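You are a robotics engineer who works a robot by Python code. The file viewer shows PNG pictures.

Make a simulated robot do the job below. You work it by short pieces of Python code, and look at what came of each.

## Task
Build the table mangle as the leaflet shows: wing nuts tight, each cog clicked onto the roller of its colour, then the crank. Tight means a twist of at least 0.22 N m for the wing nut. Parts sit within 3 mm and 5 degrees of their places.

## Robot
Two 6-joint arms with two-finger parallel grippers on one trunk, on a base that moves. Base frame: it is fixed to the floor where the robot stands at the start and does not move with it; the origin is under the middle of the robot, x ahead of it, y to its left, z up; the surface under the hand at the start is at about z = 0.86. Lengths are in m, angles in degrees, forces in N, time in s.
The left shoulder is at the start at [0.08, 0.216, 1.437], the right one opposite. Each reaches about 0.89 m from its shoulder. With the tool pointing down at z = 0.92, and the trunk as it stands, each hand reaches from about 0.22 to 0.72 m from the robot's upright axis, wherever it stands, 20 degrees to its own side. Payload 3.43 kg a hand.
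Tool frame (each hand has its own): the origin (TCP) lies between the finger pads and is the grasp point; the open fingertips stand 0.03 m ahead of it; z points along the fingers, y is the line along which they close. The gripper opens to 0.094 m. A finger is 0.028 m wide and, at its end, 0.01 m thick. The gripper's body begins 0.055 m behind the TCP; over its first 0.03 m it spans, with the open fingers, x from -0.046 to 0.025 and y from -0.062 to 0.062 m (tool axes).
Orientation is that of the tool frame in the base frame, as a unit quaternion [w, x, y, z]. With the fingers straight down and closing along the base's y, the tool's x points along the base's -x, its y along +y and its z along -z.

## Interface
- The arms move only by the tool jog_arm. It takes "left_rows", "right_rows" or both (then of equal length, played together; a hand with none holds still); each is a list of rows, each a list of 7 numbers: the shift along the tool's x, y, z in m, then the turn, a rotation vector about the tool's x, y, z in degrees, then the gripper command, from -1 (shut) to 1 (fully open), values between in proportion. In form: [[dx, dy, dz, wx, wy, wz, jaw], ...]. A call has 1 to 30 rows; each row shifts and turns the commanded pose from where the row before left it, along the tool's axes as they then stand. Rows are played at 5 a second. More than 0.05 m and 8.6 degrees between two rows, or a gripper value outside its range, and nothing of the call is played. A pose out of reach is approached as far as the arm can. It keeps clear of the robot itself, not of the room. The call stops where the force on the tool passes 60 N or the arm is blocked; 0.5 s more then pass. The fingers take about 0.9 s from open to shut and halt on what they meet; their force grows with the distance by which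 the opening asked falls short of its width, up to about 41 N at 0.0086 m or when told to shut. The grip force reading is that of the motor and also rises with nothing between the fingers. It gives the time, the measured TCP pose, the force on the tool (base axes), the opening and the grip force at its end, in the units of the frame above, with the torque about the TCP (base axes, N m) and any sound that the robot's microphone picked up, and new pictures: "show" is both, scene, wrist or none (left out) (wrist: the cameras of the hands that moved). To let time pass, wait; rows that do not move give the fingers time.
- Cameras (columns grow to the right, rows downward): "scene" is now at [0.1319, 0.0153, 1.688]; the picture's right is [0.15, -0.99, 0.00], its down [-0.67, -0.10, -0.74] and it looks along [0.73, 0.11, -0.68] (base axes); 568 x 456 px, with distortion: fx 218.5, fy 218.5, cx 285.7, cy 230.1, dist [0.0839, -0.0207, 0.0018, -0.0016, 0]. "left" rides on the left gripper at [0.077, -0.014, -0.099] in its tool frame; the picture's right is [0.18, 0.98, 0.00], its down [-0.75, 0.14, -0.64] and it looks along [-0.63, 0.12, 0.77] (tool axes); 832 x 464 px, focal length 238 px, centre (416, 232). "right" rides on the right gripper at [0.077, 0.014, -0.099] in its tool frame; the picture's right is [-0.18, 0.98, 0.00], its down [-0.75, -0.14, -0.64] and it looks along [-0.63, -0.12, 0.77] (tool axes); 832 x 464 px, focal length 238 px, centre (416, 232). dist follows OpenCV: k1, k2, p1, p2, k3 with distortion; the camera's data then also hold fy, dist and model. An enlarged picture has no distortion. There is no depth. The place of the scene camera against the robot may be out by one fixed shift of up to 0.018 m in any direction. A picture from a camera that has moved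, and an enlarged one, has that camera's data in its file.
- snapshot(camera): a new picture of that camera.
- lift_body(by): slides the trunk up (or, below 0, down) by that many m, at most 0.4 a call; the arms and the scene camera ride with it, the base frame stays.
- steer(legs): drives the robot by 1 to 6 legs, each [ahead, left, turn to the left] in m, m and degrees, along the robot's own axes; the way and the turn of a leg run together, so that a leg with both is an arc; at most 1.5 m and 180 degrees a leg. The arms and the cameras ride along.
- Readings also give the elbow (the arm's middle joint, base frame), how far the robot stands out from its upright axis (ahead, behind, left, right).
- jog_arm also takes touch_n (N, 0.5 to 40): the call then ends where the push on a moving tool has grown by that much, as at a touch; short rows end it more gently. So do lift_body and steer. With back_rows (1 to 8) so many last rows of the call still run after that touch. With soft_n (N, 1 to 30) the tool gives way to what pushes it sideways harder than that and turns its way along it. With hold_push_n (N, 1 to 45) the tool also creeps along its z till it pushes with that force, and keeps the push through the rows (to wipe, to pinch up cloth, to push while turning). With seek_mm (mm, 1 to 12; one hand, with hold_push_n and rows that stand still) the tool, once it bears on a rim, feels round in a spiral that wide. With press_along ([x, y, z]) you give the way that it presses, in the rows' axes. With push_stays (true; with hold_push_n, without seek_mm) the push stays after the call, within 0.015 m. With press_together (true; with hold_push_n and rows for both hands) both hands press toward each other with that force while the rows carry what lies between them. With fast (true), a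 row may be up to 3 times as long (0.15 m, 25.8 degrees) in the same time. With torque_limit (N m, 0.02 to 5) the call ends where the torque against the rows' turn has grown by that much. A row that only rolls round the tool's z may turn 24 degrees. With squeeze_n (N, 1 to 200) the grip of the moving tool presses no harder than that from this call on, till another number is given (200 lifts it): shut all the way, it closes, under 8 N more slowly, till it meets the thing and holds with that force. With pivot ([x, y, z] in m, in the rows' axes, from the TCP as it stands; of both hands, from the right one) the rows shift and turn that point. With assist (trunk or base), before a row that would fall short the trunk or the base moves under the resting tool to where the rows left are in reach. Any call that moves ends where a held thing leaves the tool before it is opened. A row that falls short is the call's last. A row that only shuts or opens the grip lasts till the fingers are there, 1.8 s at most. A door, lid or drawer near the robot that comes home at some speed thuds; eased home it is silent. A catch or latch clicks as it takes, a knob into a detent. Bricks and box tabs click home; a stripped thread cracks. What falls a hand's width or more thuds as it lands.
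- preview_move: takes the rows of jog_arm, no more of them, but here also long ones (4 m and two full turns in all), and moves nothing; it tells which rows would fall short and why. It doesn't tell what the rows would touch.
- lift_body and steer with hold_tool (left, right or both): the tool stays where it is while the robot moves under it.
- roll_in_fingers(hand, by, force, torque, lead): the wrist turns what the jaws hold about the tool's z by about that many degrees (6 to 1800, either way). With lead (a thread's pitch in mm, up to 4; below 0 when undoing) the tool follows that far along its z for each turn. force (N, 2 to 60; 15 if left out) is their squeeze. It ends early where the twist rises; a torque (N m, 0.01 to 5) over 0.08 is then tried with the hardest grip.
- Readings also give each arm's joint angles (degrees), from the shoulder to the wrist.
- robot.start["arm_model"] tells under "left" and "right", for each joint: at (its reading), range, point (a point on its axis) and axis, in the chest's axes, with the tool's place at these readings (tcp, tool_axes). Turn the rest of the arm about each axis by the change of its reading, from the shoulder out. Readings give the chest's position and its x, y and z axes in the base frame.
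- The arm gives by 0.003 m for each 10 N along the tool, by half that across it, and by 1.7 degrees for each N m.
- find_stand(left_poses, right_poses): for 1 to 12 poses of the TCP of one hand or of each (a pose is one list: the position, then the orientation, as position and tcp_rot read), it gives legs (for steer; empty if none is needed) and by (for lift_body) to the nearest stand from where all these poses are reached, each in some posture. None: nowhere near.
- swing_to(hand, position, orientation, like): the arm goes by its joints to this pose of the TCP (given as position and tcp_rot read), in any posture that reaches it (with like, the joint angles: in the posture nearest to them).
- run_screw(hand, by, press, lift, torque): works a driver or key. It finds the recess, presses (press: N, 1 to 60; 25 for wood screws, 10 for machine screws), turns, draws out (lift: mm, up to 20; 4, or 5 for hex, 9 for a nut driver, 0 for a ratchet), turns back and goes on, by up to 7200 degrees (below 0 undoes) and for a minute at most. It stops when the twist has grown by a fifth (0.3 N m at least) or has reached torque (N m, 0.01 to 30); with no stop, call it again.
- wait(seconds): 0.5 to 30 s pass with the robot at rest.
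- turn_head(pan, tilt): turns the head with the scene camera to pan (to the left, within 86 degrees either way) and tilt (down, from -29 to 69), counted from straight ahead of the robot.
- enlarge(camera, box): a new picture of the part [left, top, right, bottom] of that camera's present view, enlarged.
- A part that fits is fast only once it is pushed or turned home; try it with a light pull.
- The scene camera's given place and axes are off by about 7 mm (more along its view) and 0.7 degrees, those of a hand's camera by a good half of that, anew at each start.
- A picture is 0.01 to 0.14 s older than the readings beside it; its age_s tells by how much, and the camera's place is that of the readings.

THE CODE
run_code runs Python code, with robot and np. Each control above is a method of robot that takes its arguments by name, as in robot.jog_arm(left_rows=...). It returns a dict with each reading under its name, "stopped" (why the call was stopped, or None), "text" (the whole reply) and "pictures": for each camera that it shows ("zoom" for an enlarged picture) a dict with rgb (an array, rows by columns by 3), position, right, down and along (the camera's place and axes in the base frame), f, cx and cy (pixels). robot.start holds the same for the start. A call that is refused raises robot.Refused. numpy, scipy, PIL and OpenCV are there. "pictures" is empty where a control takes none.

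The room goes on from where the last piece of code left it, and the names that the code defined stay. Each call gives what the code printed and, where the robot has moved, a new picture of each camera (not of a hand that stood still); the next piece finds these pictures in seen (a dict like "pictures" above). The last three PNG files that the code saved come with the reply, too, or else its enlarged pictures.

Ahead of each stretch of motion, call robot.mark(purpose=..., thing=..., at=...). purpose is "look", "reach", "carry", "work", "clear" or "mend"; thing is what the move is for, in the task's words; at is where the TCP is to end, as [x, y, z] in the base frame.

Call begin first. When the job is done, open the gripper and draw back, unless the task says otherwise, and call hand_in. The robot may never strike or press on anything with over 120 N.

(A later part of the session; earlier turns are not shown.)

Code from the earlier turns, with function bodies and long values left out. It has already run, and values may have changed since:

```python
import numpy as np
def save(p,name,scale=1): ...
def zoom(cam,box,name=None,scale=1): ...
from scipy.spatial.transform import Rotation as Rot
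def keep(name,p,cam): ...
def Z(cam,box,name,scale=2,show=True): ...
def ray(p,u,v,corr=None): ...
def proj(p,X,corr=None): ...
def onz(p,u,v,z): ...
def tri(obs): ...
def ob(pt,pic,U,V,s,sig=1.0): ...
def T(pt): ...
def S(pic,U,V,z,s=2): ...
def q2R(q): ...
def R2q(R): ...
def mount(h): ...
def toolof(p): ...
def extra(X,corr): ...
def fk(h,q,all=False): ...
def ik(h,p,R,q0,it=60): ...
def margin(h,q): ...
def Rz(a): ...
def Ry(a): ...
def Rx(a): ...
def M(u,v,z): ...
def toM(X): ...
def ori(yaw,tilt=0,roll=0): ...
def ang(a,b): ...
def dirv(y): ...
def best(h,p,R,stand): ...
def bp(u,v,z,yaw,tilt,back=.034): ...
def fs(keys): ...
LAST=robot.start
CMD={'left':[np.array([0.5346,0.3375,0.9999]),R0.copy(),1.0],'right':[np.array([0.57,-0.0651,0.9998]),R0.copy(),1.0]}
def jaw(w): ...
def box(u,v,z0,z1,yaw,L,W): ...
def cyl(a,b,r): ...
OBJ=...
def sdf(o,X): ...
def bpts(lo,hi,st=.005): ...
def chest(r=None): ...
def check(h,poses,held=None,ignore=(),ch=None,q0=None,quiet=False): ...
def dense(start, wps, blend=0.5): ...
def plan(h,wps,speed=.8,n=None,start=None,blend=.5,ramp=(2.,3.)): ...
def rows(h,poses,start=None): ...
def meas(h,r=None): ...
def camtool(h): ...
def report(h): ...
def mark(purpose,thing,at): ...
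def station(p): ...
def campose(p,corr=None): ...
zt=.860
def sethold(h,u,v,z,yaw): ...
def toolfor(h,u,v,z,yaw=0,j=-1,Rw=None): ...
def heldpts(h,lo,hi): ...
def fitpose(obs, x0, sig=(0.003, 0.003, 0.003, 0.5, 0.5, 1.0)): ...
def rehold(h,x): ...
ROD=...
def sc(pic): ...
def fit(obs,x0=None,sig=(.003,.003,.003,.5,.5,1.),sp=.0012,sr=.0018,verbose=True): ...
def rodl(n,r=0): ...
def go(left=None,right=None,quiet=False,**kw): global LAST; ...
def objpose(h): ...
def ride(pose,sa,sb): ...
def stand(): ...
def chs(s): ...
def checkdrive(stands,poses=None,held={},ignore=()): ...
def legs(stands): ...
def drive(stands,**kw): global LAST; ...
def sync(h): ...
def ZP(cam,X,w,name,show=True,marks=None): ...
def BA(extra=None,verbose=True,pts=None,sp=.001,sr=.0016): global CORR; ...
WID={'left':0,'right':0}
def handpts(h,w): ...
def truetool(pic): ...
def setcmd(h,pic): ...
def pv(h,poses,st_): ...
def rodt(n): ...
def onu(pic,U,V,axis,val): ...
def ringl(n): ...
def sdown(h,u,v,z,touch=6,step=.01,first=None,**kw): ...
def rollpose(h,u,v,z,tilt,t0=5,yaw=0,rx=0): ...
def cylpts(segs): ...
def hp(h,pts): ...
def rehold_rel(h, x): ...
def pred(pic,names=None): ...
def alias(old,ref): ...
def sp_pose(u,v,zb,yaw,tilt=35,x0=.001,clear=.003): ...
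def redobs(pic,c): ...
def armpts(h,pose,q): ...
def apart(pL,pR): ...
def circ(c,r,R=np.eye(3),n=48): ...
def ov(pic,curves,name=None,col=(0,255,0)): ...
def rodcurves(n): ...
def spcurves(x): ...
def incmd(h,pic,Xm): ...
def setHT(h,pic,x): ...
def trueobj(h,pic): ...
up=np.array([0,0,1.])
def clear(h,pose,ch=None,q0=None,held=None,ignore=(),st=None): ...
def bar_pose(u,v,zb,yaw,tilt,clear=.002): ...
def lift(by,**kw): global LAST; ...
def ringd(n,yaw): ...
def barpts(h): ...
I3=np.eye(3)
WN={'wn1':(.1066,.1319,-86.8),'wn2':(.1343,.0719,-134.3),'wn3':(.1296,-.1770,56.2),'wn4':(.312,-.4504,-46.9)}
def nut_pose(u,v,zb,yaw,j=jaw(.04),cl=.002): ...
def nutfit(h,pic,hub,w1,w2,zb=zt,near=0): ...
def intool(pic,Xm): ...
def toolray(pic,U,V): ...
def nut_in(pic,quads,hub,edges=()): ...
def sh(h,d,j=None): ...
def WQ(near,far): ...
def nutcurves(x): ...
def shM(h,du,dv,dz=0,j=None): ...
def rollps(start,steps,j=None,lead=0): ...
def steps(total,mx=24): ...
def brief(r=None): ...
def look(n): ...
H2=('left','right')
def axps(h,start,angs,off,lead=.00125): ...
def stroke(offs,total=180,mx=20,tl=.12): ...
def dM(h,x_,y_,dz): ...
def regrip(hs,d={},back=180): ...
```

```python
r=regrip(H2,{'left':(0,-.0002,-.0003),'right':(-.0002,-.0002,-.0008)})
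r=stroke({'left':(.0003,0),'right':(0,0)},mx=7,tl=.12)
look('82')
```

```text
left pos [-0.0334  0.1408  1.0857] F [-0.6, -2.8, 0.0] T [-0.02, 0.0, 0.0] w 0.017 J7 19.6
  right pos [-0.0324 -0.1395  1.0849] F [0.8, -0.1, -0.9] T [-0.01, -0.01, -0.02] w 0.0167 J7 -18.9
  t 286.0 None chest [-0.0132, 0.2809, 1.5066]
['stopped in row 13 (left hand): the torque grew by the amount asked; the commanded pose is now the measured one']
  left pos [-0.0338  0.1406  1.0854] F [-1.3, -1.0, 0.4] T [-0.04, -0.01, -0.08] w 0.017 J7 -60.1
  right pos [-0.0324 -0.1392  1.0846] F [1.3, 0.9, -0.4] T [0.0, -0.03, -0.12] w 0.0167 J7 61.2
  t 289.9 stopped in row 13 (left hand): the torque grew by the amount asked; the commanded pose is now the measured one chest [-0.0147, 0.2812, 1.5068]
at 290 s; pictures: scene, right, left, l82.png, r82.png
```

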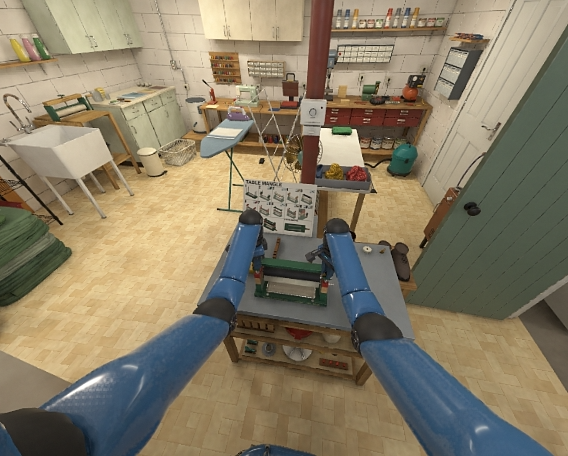

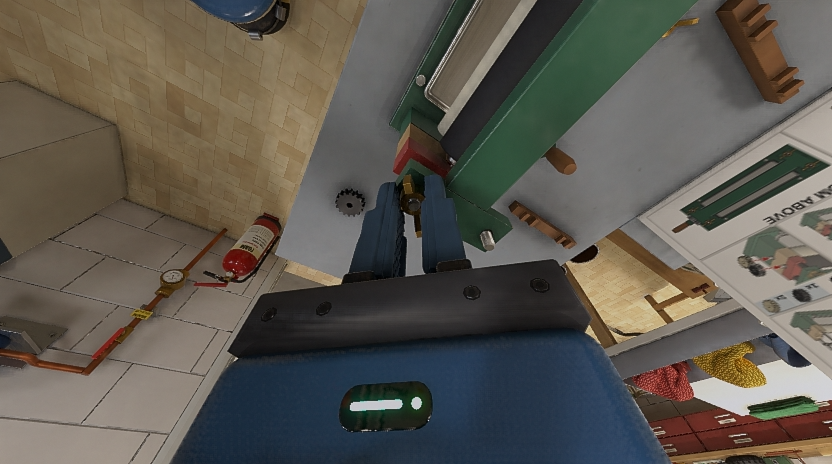

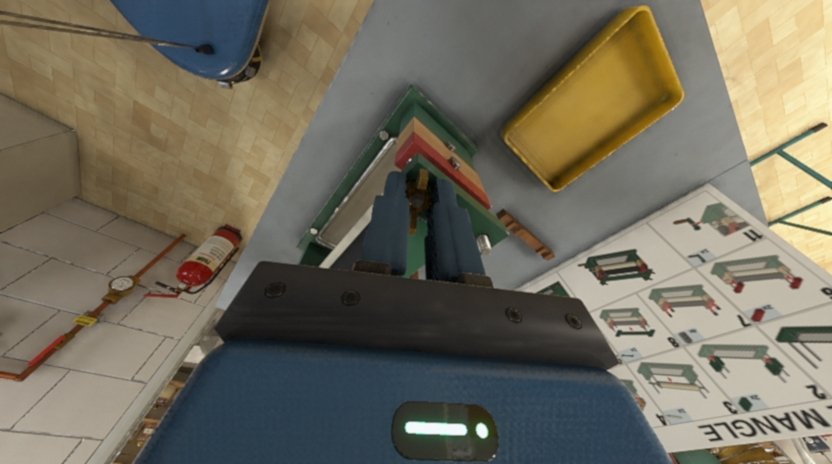

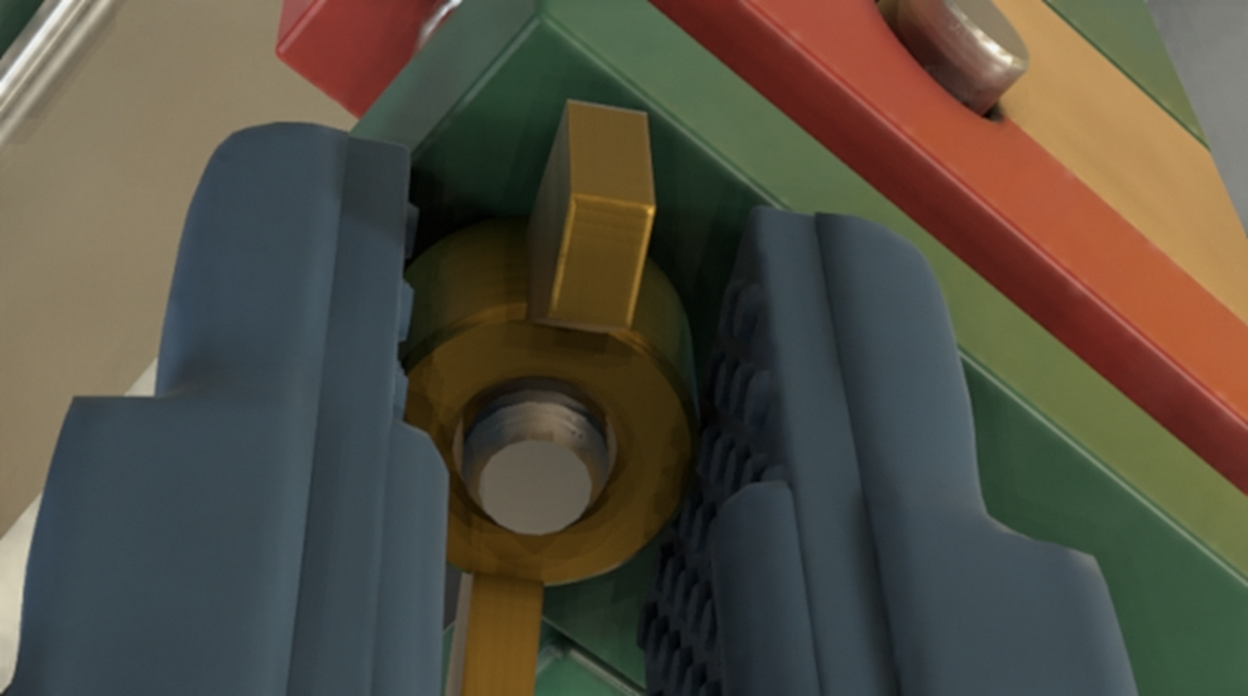

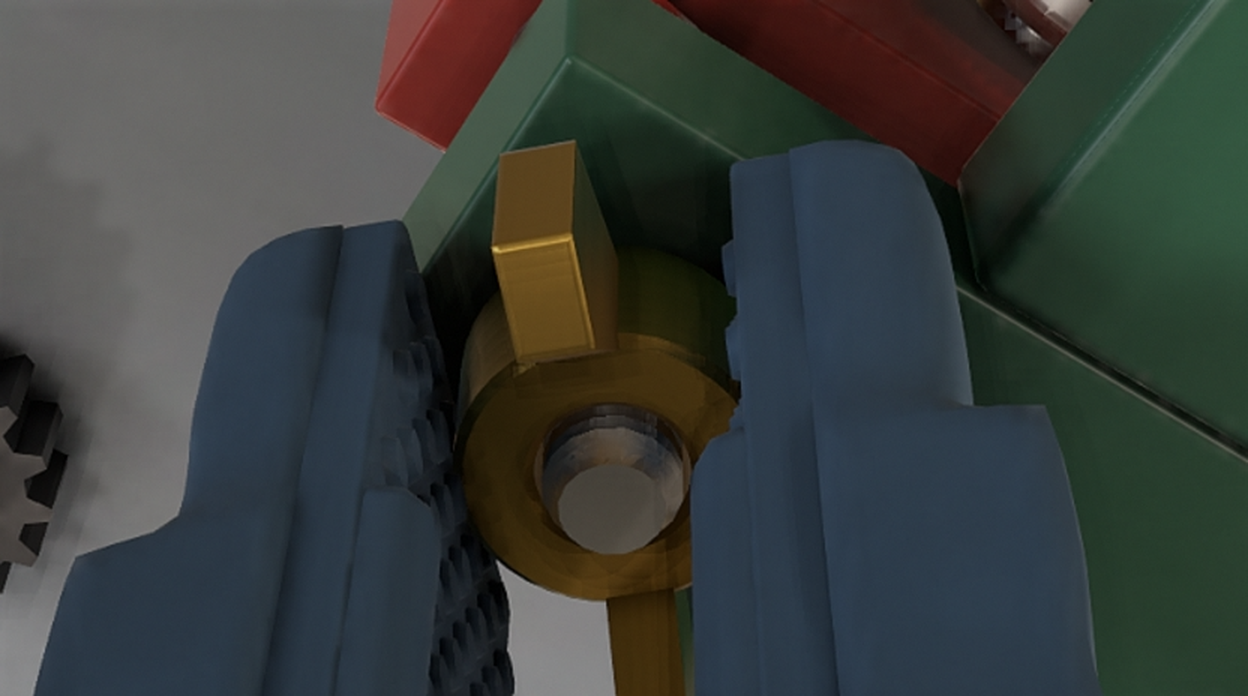

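```python
def tq(n=3):
    return {h:round(float(np.mean([x_[h+'_torque'][2] for x_ in n])),3) for h in H2}
def nudge(hs,deg,rows_=2):
    K={h:axps(h,CMD[h],[deg/rows_]*rows_,(0,0)) for h in hs}
    r=go(**K,quiet=True); rs=[r]+[robot.wait(seconds=.5)]
    print(deg,[(h,r[h+'_joint angles'][6],[x_[h+'_torque'][2] for x_ in rs],r[h+'_contact_force']) for h in hs],r['time']); return r
r=nudge(H2,5)
```

```text
5 [('left', -64.5, [0.18, 0.11], [-1.9, -1.8, 0.4]), ('right', 65.3, [0.15, 0.1], [3.9, 1.8, -0.6])] 290.6
at 291 s; pictures: scene, right, left
```

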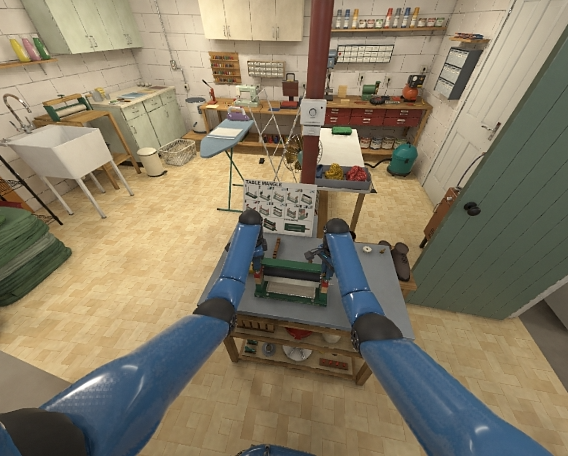

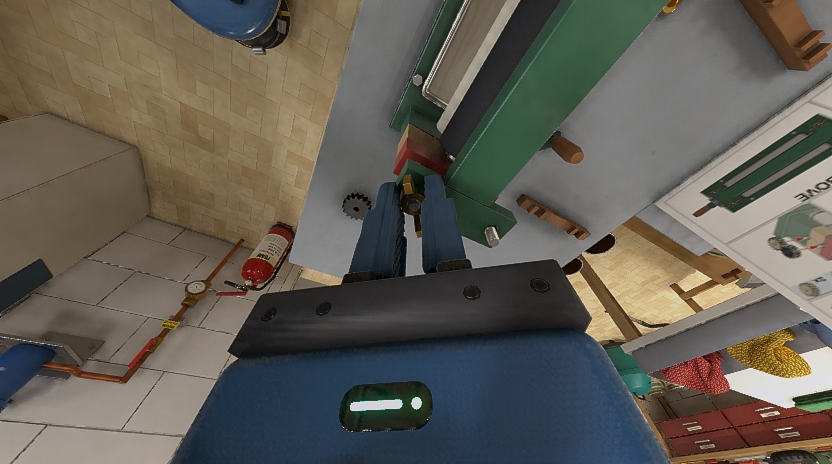

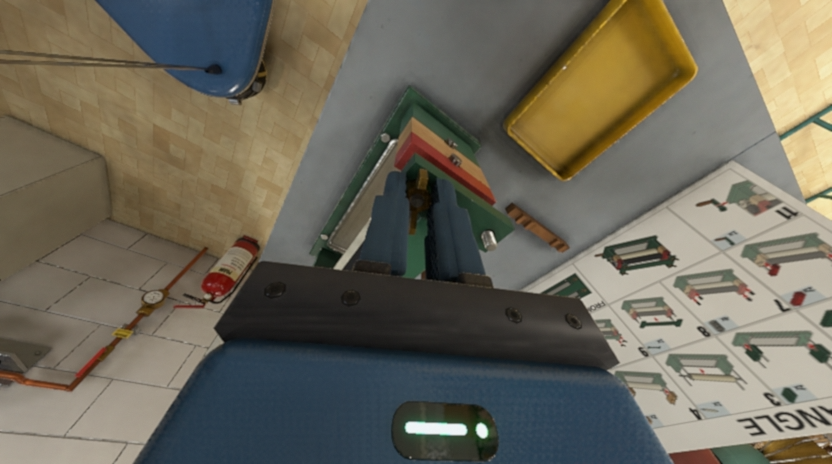

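```python
def nudge(hs,deg,rate=3,tl=.45):
    K={}
    for h in hs:
        d_=deg[h] if isinstance(deg,dict) else deg; n=int(np.ceil((max(deg.values()) if isinstance(deg,dict) else deg)/rate)); K[h]=axps(h,CMD[h],[d_/n]*n,(0,0))
    r=go(**K,quiet=True,torque_limit=tl)
    print(deg,[(h,r[h+'_joint angles'][6],r[h+'_torque'][2],r[h+'_contact_force']) for h in hs],r['time']); return r
r=nudge(H2,12); look('83')
```

```text
12 [('left', -76.7, 0.12, [-1.5, -0.4, -0.3]), ('right', 77.7, 0.04, [-0.4, -0.6, -0.5])] 292.6
at 293 s; pictures: scene, right, left, l83.png, r83.png
```

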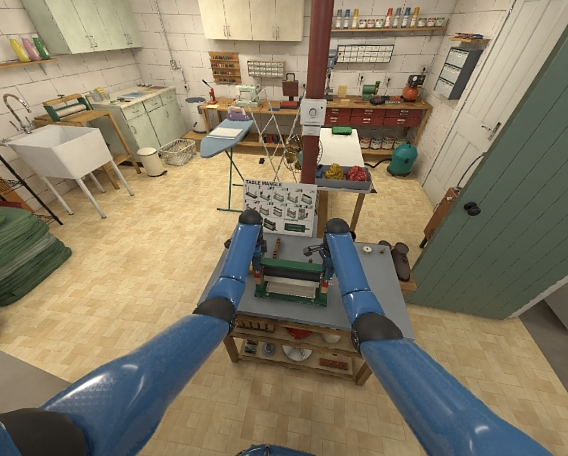

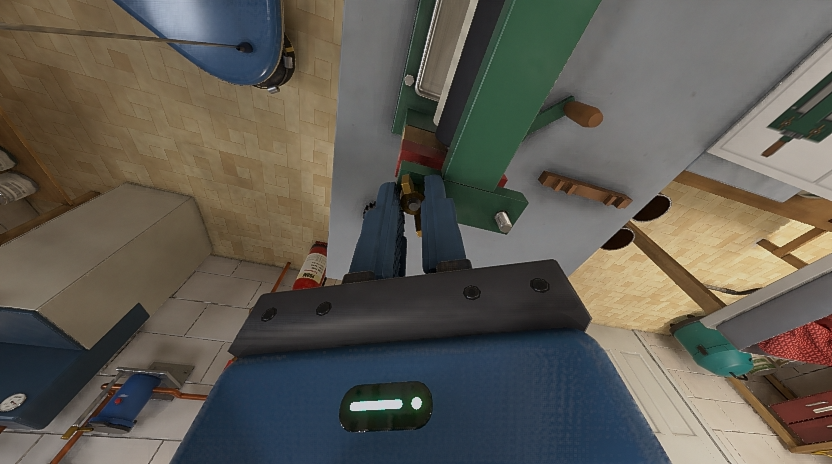

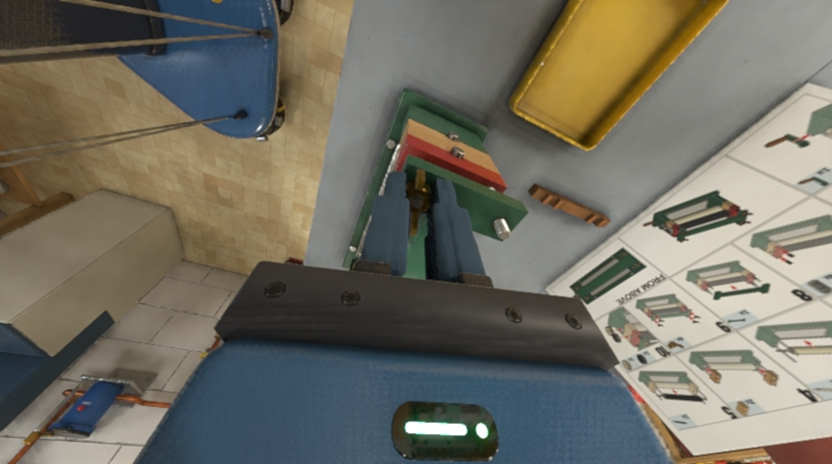

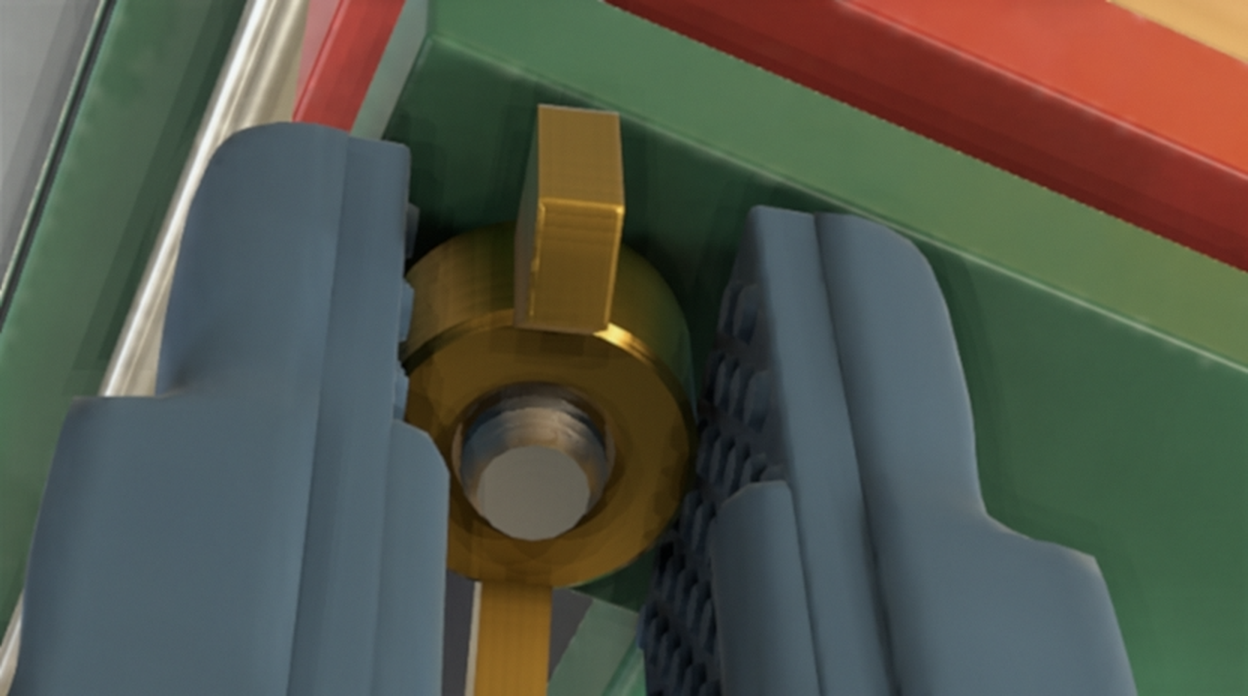

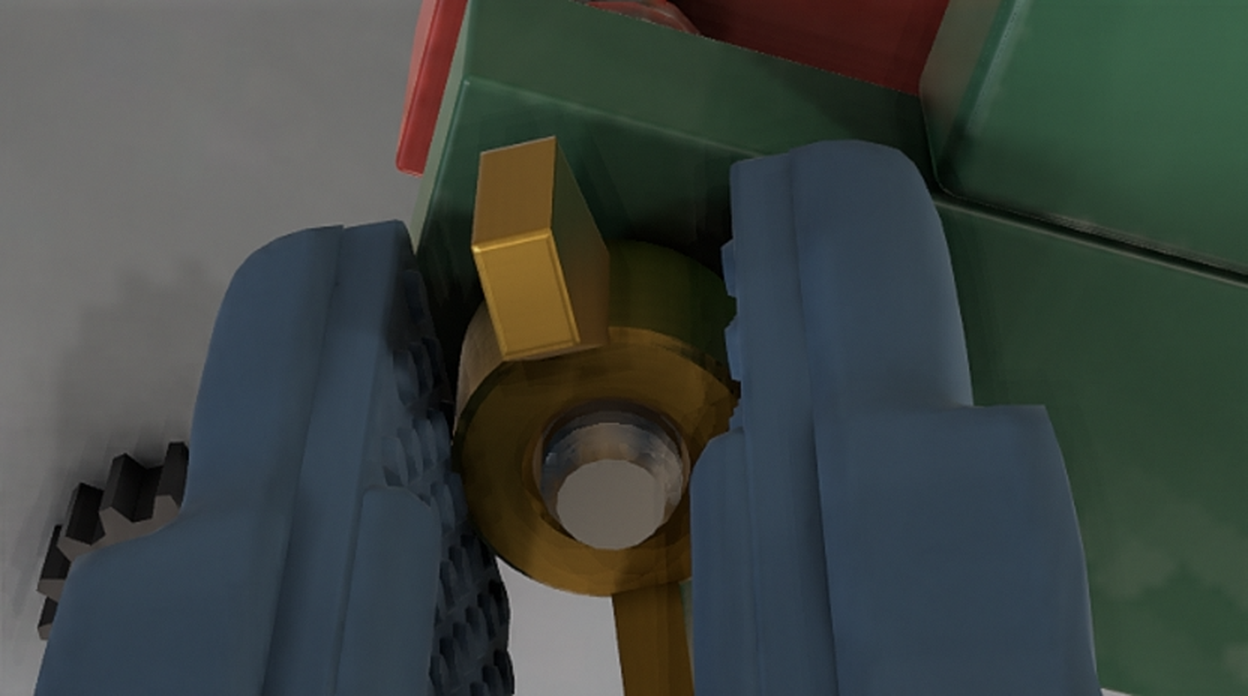

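```python
rs=[robot.wait(seconds=.5) for _ in range(2)]; print([(x_['left_torque'][2],x_['right_torque'][2]) for x_ in rs])
b0=max(0,np.mean([x_[h+'_torque'][2] for x_ in rs for h in H2])); print(b0)
r=nudge(H2,54,rate=3,tl=float(.32-b0)); look('84')
```

```text
[(0.07, 0.08), (0.08, 0.05)]
0.07
['stopped in row 10 (left hand): the torque grew by the amount asked; the commanded pose is now the measured one']
54 [('left', -102.7, -0.12, [-0.1, -0.2, 1.3]), ('right', 103.9, -0.06, [-1.5, -1.0, 2.1])] 296.8
at 297 s; pictures: scene, right, left, l84.png, r84.png
```

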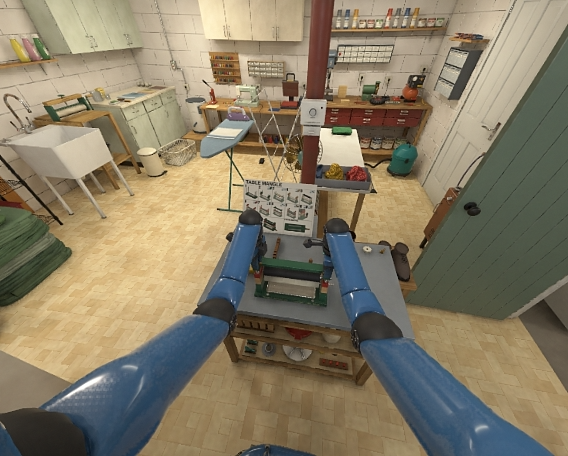

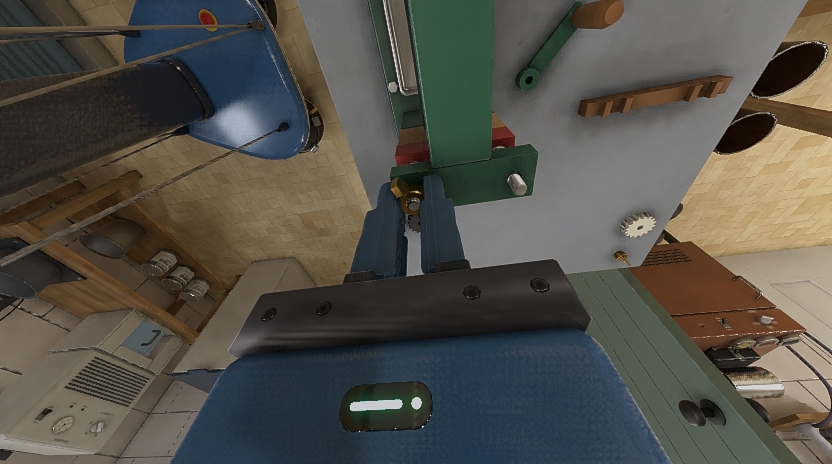

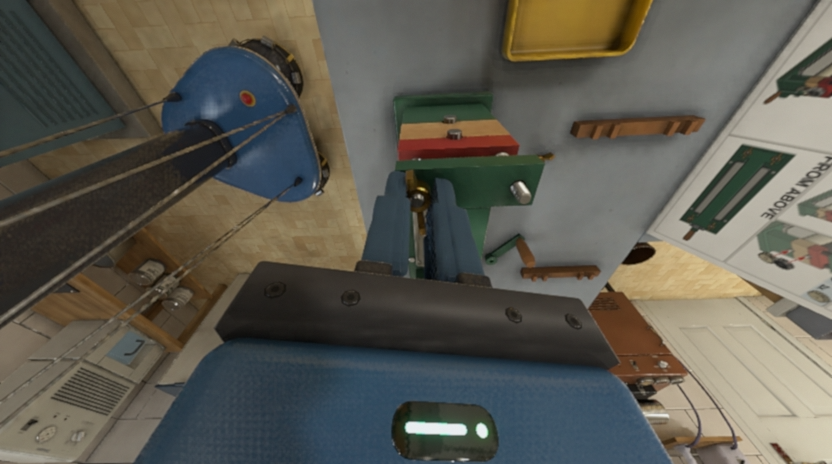

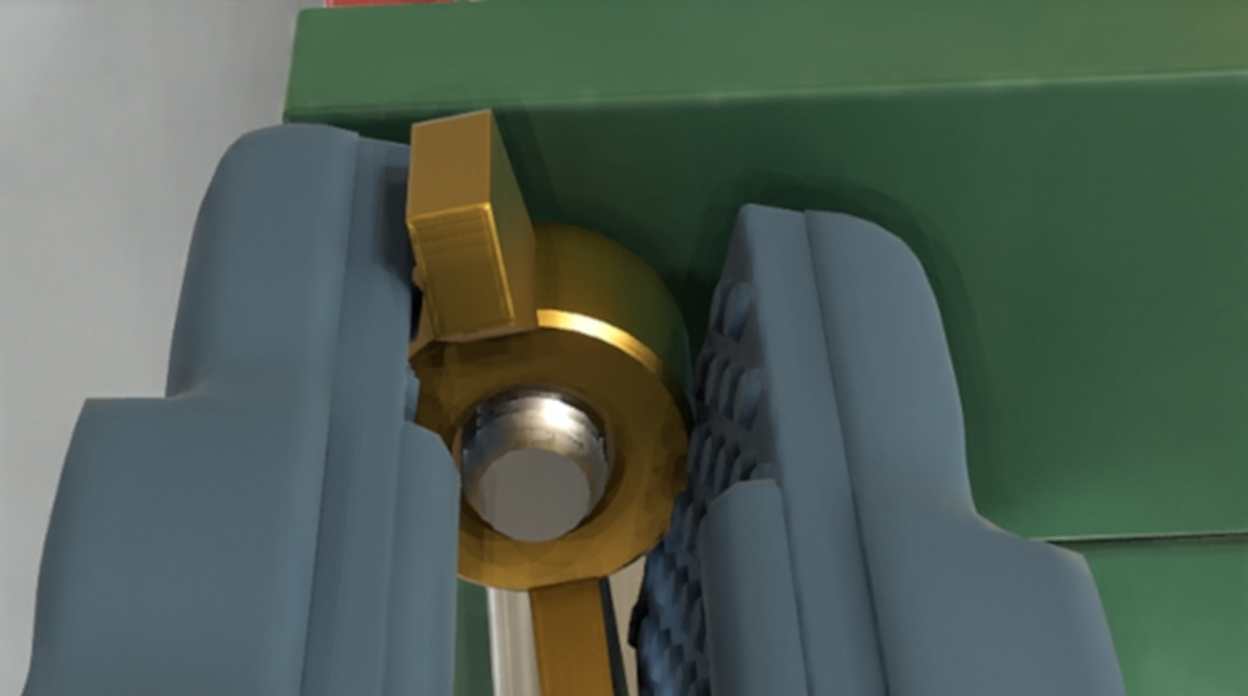

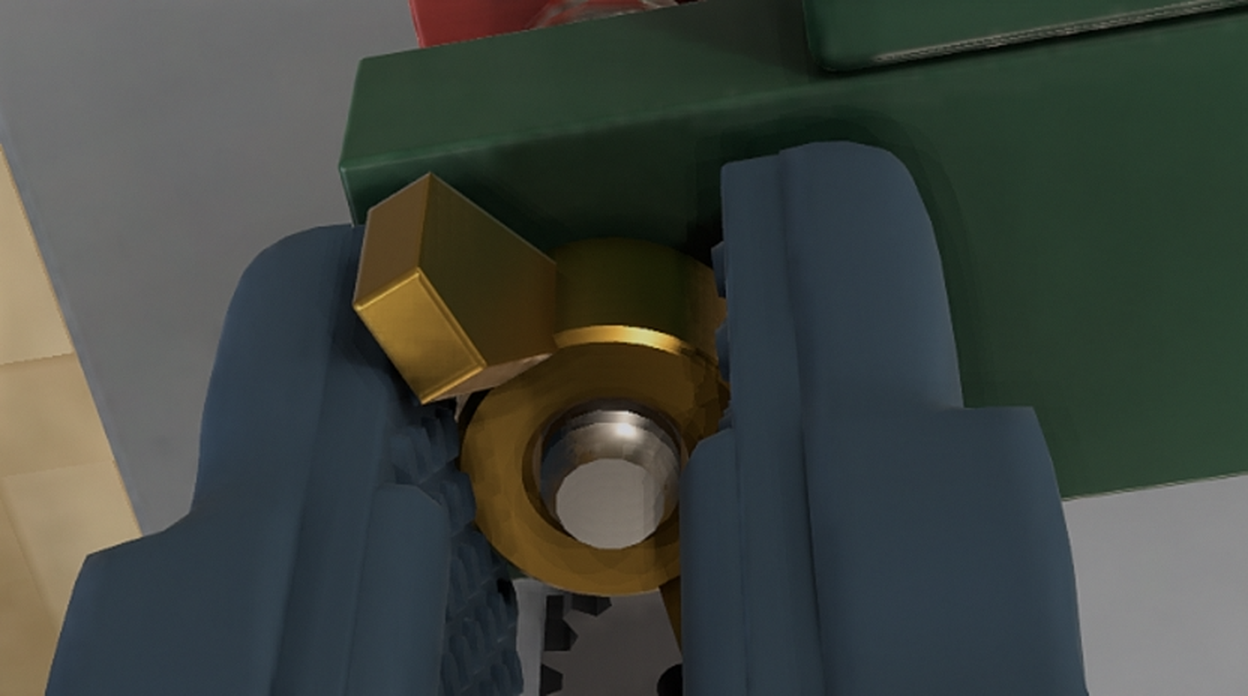

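```python
K={h:axps(h,CMD[h],[2,2],(0,0)) for h in H2}
r=go(**K,quiet=True); rs=[r,robot.wait(seconds=.5)]
print([(h,[x_[h+'_joint angles'][6] for x_ in rs],[x_[h+'_torque'][2] for x_ in rs],r[h+'_grip_width']) for h in H2]); look('85')
```

```text
[('left', [-105.7, -105.9], [0.3, 0.19], 0.0157), ('right', [106.8, 107.1], [0.36, 0.25], 0.0157)]
at 298 s; pictures: scene, right, left, l85.png, r85.png
```

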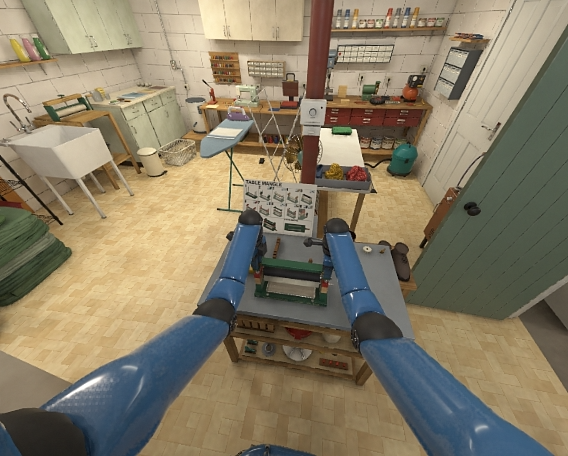

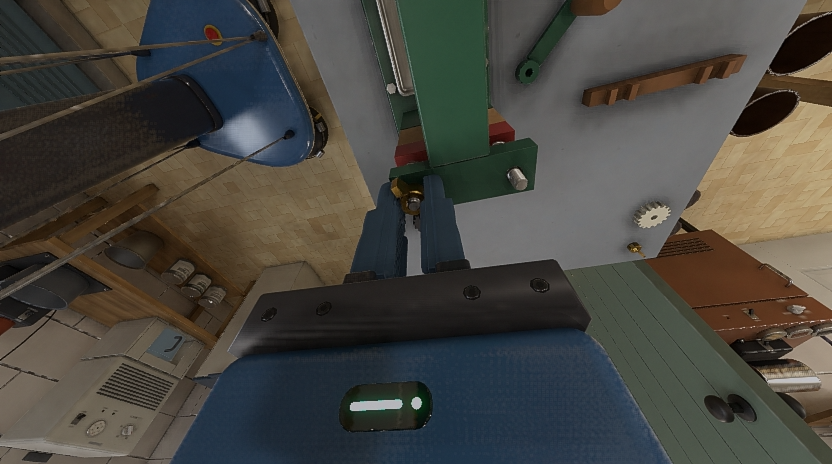

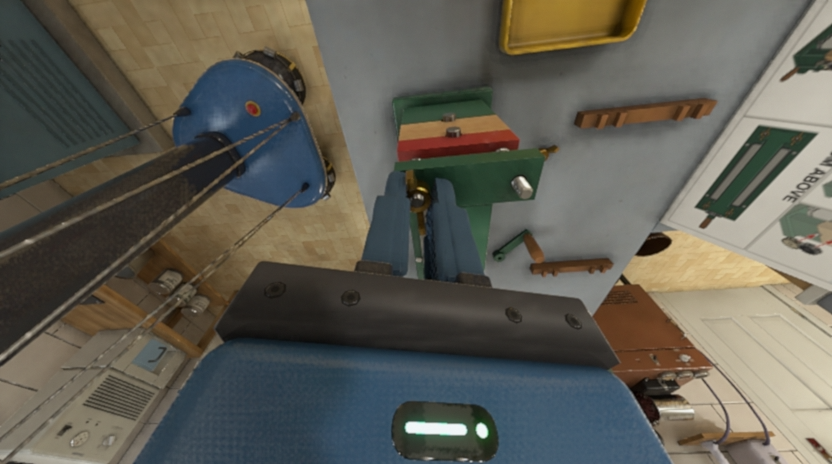

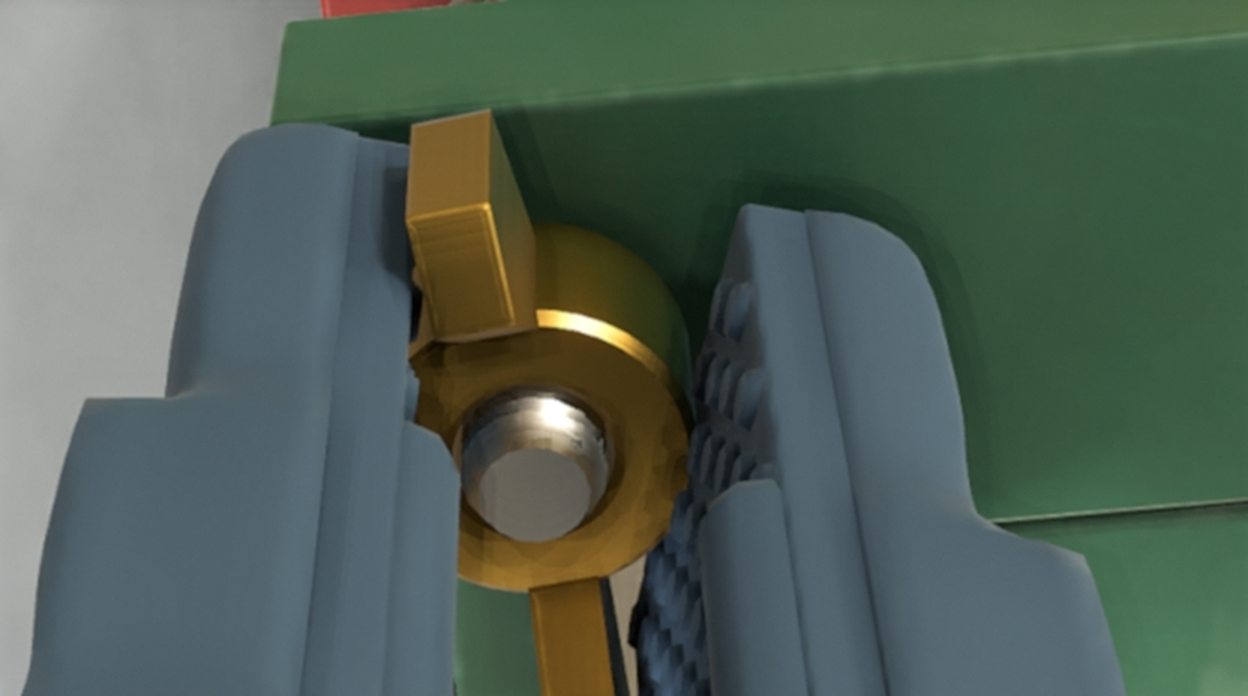

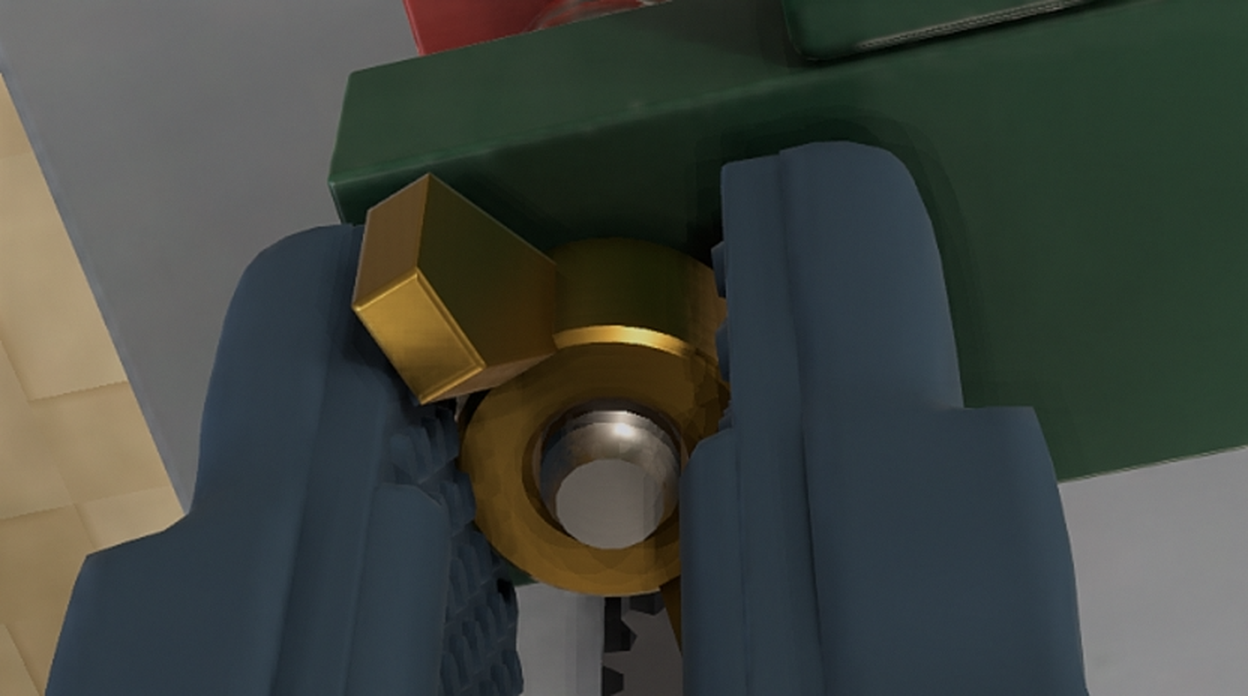

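```python
K={'left':axps('left',CMD['left'],[2,2,2],(0,0)),'right':axps('right',CMD['right'],[1.5,1.5,1.5],(0,0))}
r=go(**K,quiet=True); print([(h,r[h+'_joint angles'][6],r[h+'_torque'][2],r[h+'_grip_width']) for h in H2]); print([l for l in r['text'].split('\n') if 'sound' in l or 'hear' in l])
def nutobj(n,z=1.0505): OBJ['n'+n]=('cyl',np.array([*ROD[n],z]),np.array([*ROD[n],z+.021]),.02)
nutobj('LN'); nutobj('RN'); WID['left']=WID['right']=0
res=[]
for hd in (0,10,20,30):
  for u in (-.39,-.42,-.45):
    for v in (-.12,-.18,-.24):
      for lf in (.069,.0,-.05):
        st=(u,v,hd,lf); a=clear('right',nut_pose(*WN['wn4'][:2],zt,WN['wn4'][2]),ignore=('wn4',('fing','table')),st=st)
        if a[0]<12: continue
        b=clear('left',nut_pose(*WN['wn2'][:2],zt,WN['wn2'][2]),ignore=('wn2',('fing','table')),st=st)
        if b[0]>10: print(st,a,b)
```

```text
[('left', -112.0, 0.42, 0.0157), ('right', 111.5, 0.37, 0.0157)]
[]
(-0.39, -0.12, 10, -0.05) (30, 15, 'body-shoes') (12, -24, 'fore-beam')
(-0.39, -0.18, 10, 0.0) (21, 15, 'body-shoes') (21, -2, 'fore-beam')
(-0.39, -0.18, 10, -0.05) (28, 15, 'body-shoes') (12, -24, 'fore-beam')
(-0.39, -0.24, 10, 0.0) (26, 15, 'body-shoes') (22, -1, 'fore-beam')
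(-0.39, -0.24, 10, -0.05) (26, 15, 'body-shoes') (13, -22, 'fore-beam')
(-0.42, -0.24, 10, -0.05) (21, 15, 'body-shoes') (16, -14, 'fore-beam')
(-0.39, -0.12, 20, 0.0) (36, 15, 'body-shoes') (26, 4, 'fore-nLN')
(-0.39, -0.12, 20, -0.05) (24, 15, 'body-shoes') (16, -14, 'fore-nLN')
(-0.39, -0.18, 20, 0.0) (32, 15, 'body-shoes') (26, 6, 'fore-beam')
(-0.39, -0.18, 20, -0.05) (22, 15, 'body-shoes') (16, -13, 'fore-beam')
(-0.39, -0.24, 20, 0.0) (31, 15, 'body-shoes') (26, 8, 'fore-beam')
(-0.39, -0.24, 20, -0.05) (20, 15, 'body-shoes') (17, -12, 'fore-beam')
(-0.42, -0.12, 20, -0.05) (31, 15, 'body-shoes') (20, -7, 'fore-nLN')
(-0.42, -0.18, 20, 0.0) (20, 15, 'body-shoes') (30, 15, 'fore-beam')
(-0.42, -0.18, 20, -0.05) (28, 15, 'body-shoes') (20, -4, 'fore-beam')
(-0.42, -0.24, 20, 0.0) (28, 15, 'body-shoes') (29, 18, 'fore-beam')
(-0.42, -0.24, 20, -0.05) (26, 15, 'body-shoes') (21, -2, 'fore-beam')
(-0.45, -0.24, 20, -0.05) (24, 15, 'body-shoes') (27, 9, 'fore-beam')
(-0.39, -0.12, 30, 0.0) (31, 15, 'body-shoes') (33, 20, 'fore-beam')
(-0.39, -0.12, 30, -0.05) (21, 15, 'body-shoes') (22, -3, 'fore-nLN')
(-0.39, -0.18, 30, 0.0) (28, 15, 'body-shoes') (33, 19, 'fore-beam')
(-0.39, -0.18, 30, -0.05) (18, 15, 'body-shoes') (22, 0, 'fore-beam')
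(-0.39, -0.24, 30, 0.0) (26, 15, 'body-shoes') (29, 22, 'fore-beam')
(-0.39, -0.24, 30, -0.05) (17, 15, 'body-shoes') (23, 2, 'fore-beam')
(-0.42, -0.12, 30, -0.05) (26, 15, 'body-shoes') (28, 12, 'fore-beam')
(-0.42, -0.18, 30, -0.05) (23, 15, 'body-shoes') (28, 12, 'fore-beam')
(-0.42, -0.24, 30, -0.05) (21, 15, 'body-shoes') (30, 15, 'fore-beam')
at 299 s; pictures: scene, right, left
```

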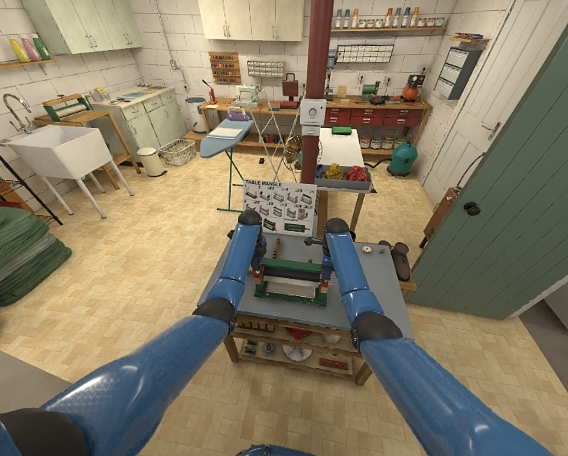

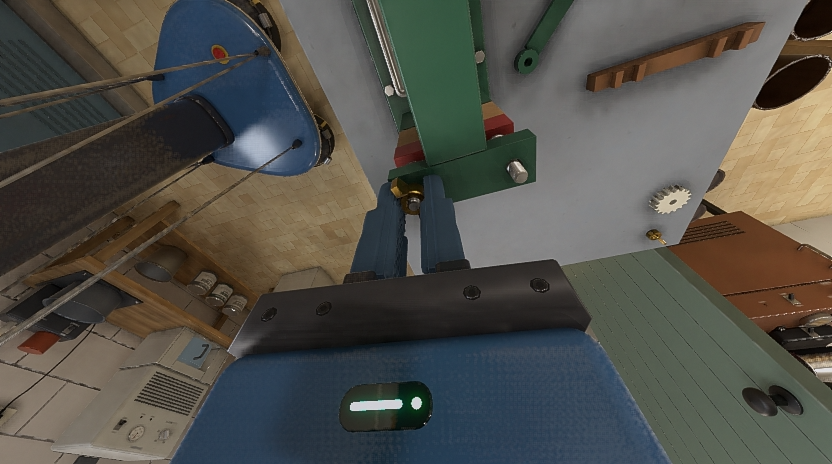

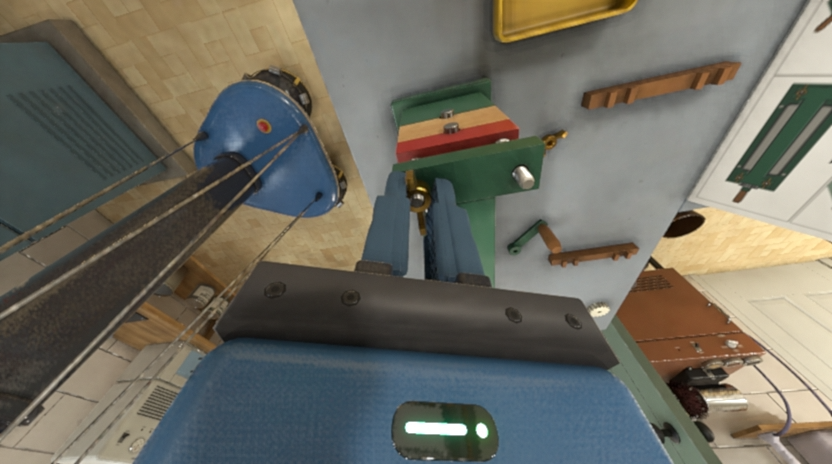

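```python
def front(st): return st[0]+max(.254*np.cos(np.radians(60-st[2])),.254*np.cos(np.radians(60+st[2])))+.133
out=[]
for hd in (0,8,14,20,26,32):
  u=-.117-(front((0,0,hd)))
  for v in (-.16,-.22,-.28,-.33):
      for lf in (0,-.03,-.06):
        st=(round(u,3),v,hd,lf); a=clear('right',nut_pose(*WN['wn4'][:2],zt,WN['wn4'][2]),ignore=('wn4',('fing','table')),st=st)
        if a[0]<14: continue
        b=clear('left',nut_pose(*WN['wn2'][:2],zt,WN['wn2'][2]),ignore=('wn2',('fing','table')),st=st)
        if b[0]>10 and b[1]>0: print(st,a,b)
print(robot.find_stand(left_poses=[list(map(float,np.r_[nut_pose(*WN['wn2'][:2],zt,WN['wn2'][2])[0],Rot.from_matrix(ori(WN['wn2'][2])).as_quat()[[3,0,1,2]]]))],right_poses=[list(map(float,np.r_[nut_pose(*WN['wn4'][:2],zt,WN['wn4'][2])[0],Rot.from_matrix(ori(WN['wn4'][2])).as_quat()[[3,0,1,2]]]))])['text'][:400])
Z('scene',[215,300,425,420],'s86',2)
```

```text
(np.float64(-0.426), -0.28, 14, -0.03) (16, 15, 'body-shoes') (23, 3, 'fore-beam')
(np.float64(-0.445), -0.16, 20, -0.06) (24, 15, 'body-shoes') (23, 1, 'fore-beam')
(np.float64(-0.445), -0.22, 20, -0.06) (31, 15, 'body-shoes') (23, 2, 'fore-beam')
(np.float64(-0.445), -0.28, 20, -0.03) (17, 15, 'body-shoes') (26, 20, 'fore-beam')
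(np.float64(-0.445), -0.28, 20, -0.06) (31, 15, 'body-shoes') (25, 7, 'fore-beam')
(np.float64(-0.445), -0.33, 20, -0.06) (31, 15, 'body-shoes') (21, 13, 'fore-beam')
(np.float64(-0.461), -0.16, 26, -0.06) (21, 15, 'body-shoes') (25, 24, 'fore-beam')
(np.float64(-0.461), -0.22, 26, -0.06) (32, 15, 'body-shoes') (20, 28, 'fore-beam')
legs: [[0.375, -0.075, 0.0], [0.0, 0.0, 15.0]]
by: -0.1
at 299 s; pictures: scene, s86.png
```

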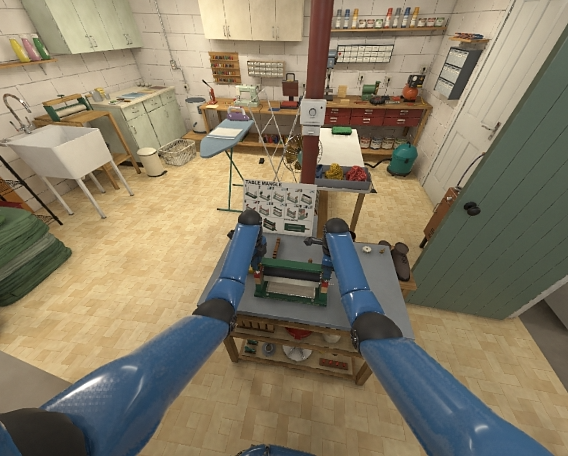

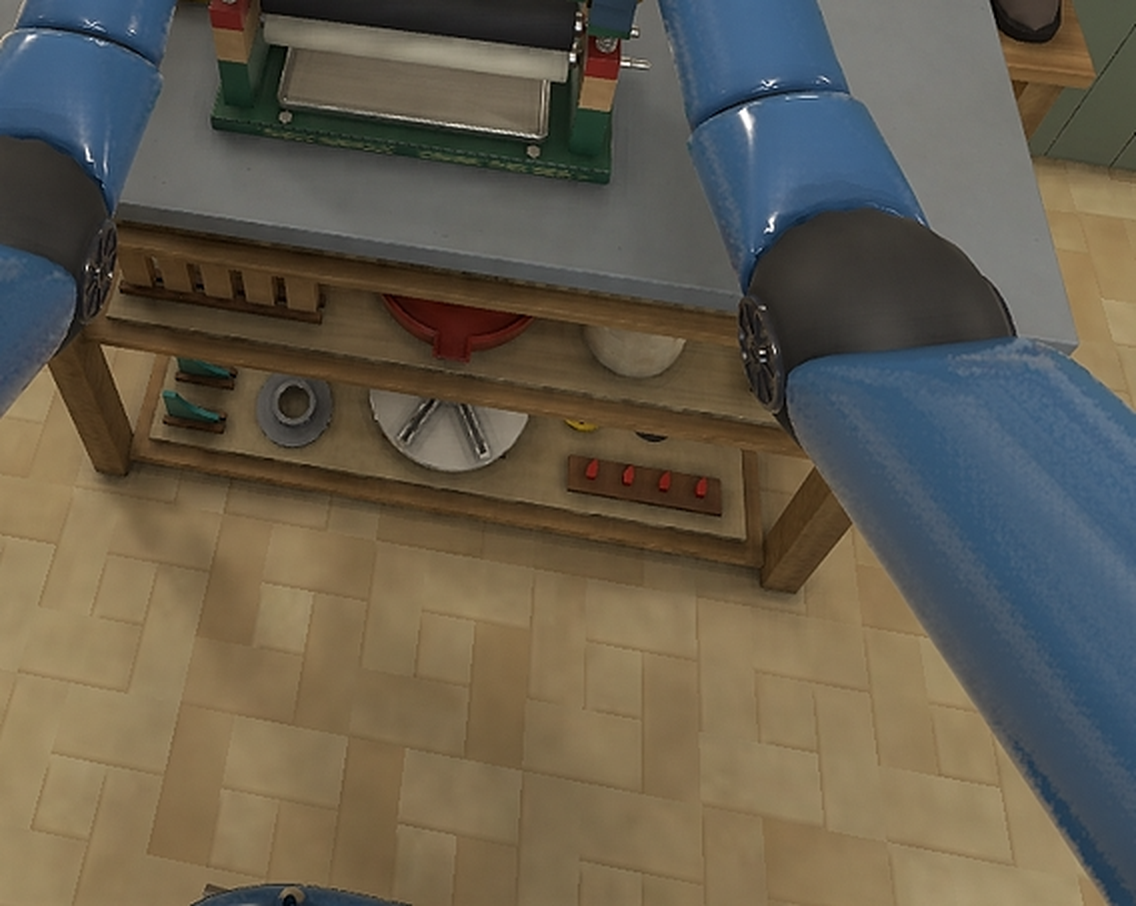

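```python
print([onu('sfull',*a,2,0) for a in((860,652),(1060,682))])
OBJ['door']=('box',np.array([.3,-1.3,1.]),I3,np.array([.15,.5,1.]))
N2=(-.46,-.20,26,-.06); N2h=(*N2[:3],stand()[3]); dz=stand()[3]-N2[3]
hL=nut_pose(*WN['wn2'][:2],.955,WN['wn2'][2]); hR=nut_pose(*WN['wn4'][:2],.955,WN['wn4'][2])
eL=ride(hL,N2,stand()); eR=ride(hR,N2,stand()); print(toM(eL[0]),toM(eR[0]))
K={}
for h,e in(('left',eL),('right',eR)):
    p,R,_=CMD[h]; o=(p,R,jaw(.04)); mid=(p+(e[0]-p)*.12*np.array([1,1,0])+up*.036,R,jaw(.04))
    K[h]=[o]+plan(h,[(p+up*.028,R,jaw(.04),.35),mid,e],start=o,**({'n':len(K['left'])-1} if h=='right' else {'speed':.4}))
    check(h,K[h])
apart(K['left'],K['right']); checkdrive([N2h,N2],poses={'left':eL,'right':eR})
print(robot.preview_move(left_rows=rows('left',K['left']),right_rows=rows('right',K['right']))['text'][:300]); print(legs([N2]))
```

```text
[array([ 0.5667, -1.0186,  0.    ]), array([ 0.5829, -1.6624,  0.    ])]
[-0.0362 -0.0899  1.1158] [-0.1059 -0.6372  1.1158]
left rows 20 min margin (6, 5, [-5.0, 41.0, 0.0, 68.0, -0.0, -109.0, -114.0]) end q [-22.0, 50.0, 0.0, 51.0, 0.0, -101.0, -138.0] | near: {'fing-nLN': (-2, 0), 'fing-beam': (6, 0), 'fing-barL': (6, 0), 'fing-rodLN': (14, 0), 'fing-nRN': (14, 19)}
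right rows 20 min margin (2, 7, [2.0, 37.0, 0.0, 76.0, -0.0, -113.0, 90.0]) end q [35.0, 48.0, 0.0, 54.0, -0.0, -102.0, 38.0] | near: {'fing-nRN': (0, 0), 'fing-barR': (5, 0), 'fing-beam': (6, 0), 'fing-rodRN': (16, 0)}
apart mm [110, 109, 118, 137, 148, 161, 175, 190, 206, 222, 238, 255, 272, 289, 307, 325, 344, 350, 353, 355]
drive left {('fing', 'rodRN'): 26, ('fing', 'nRN'): 14}
drive right {}
every row is in reach
[[0.19689201682036722, -0.17663180444245688, 26.047575171178707]]
at 299 s; pictures: scene
```

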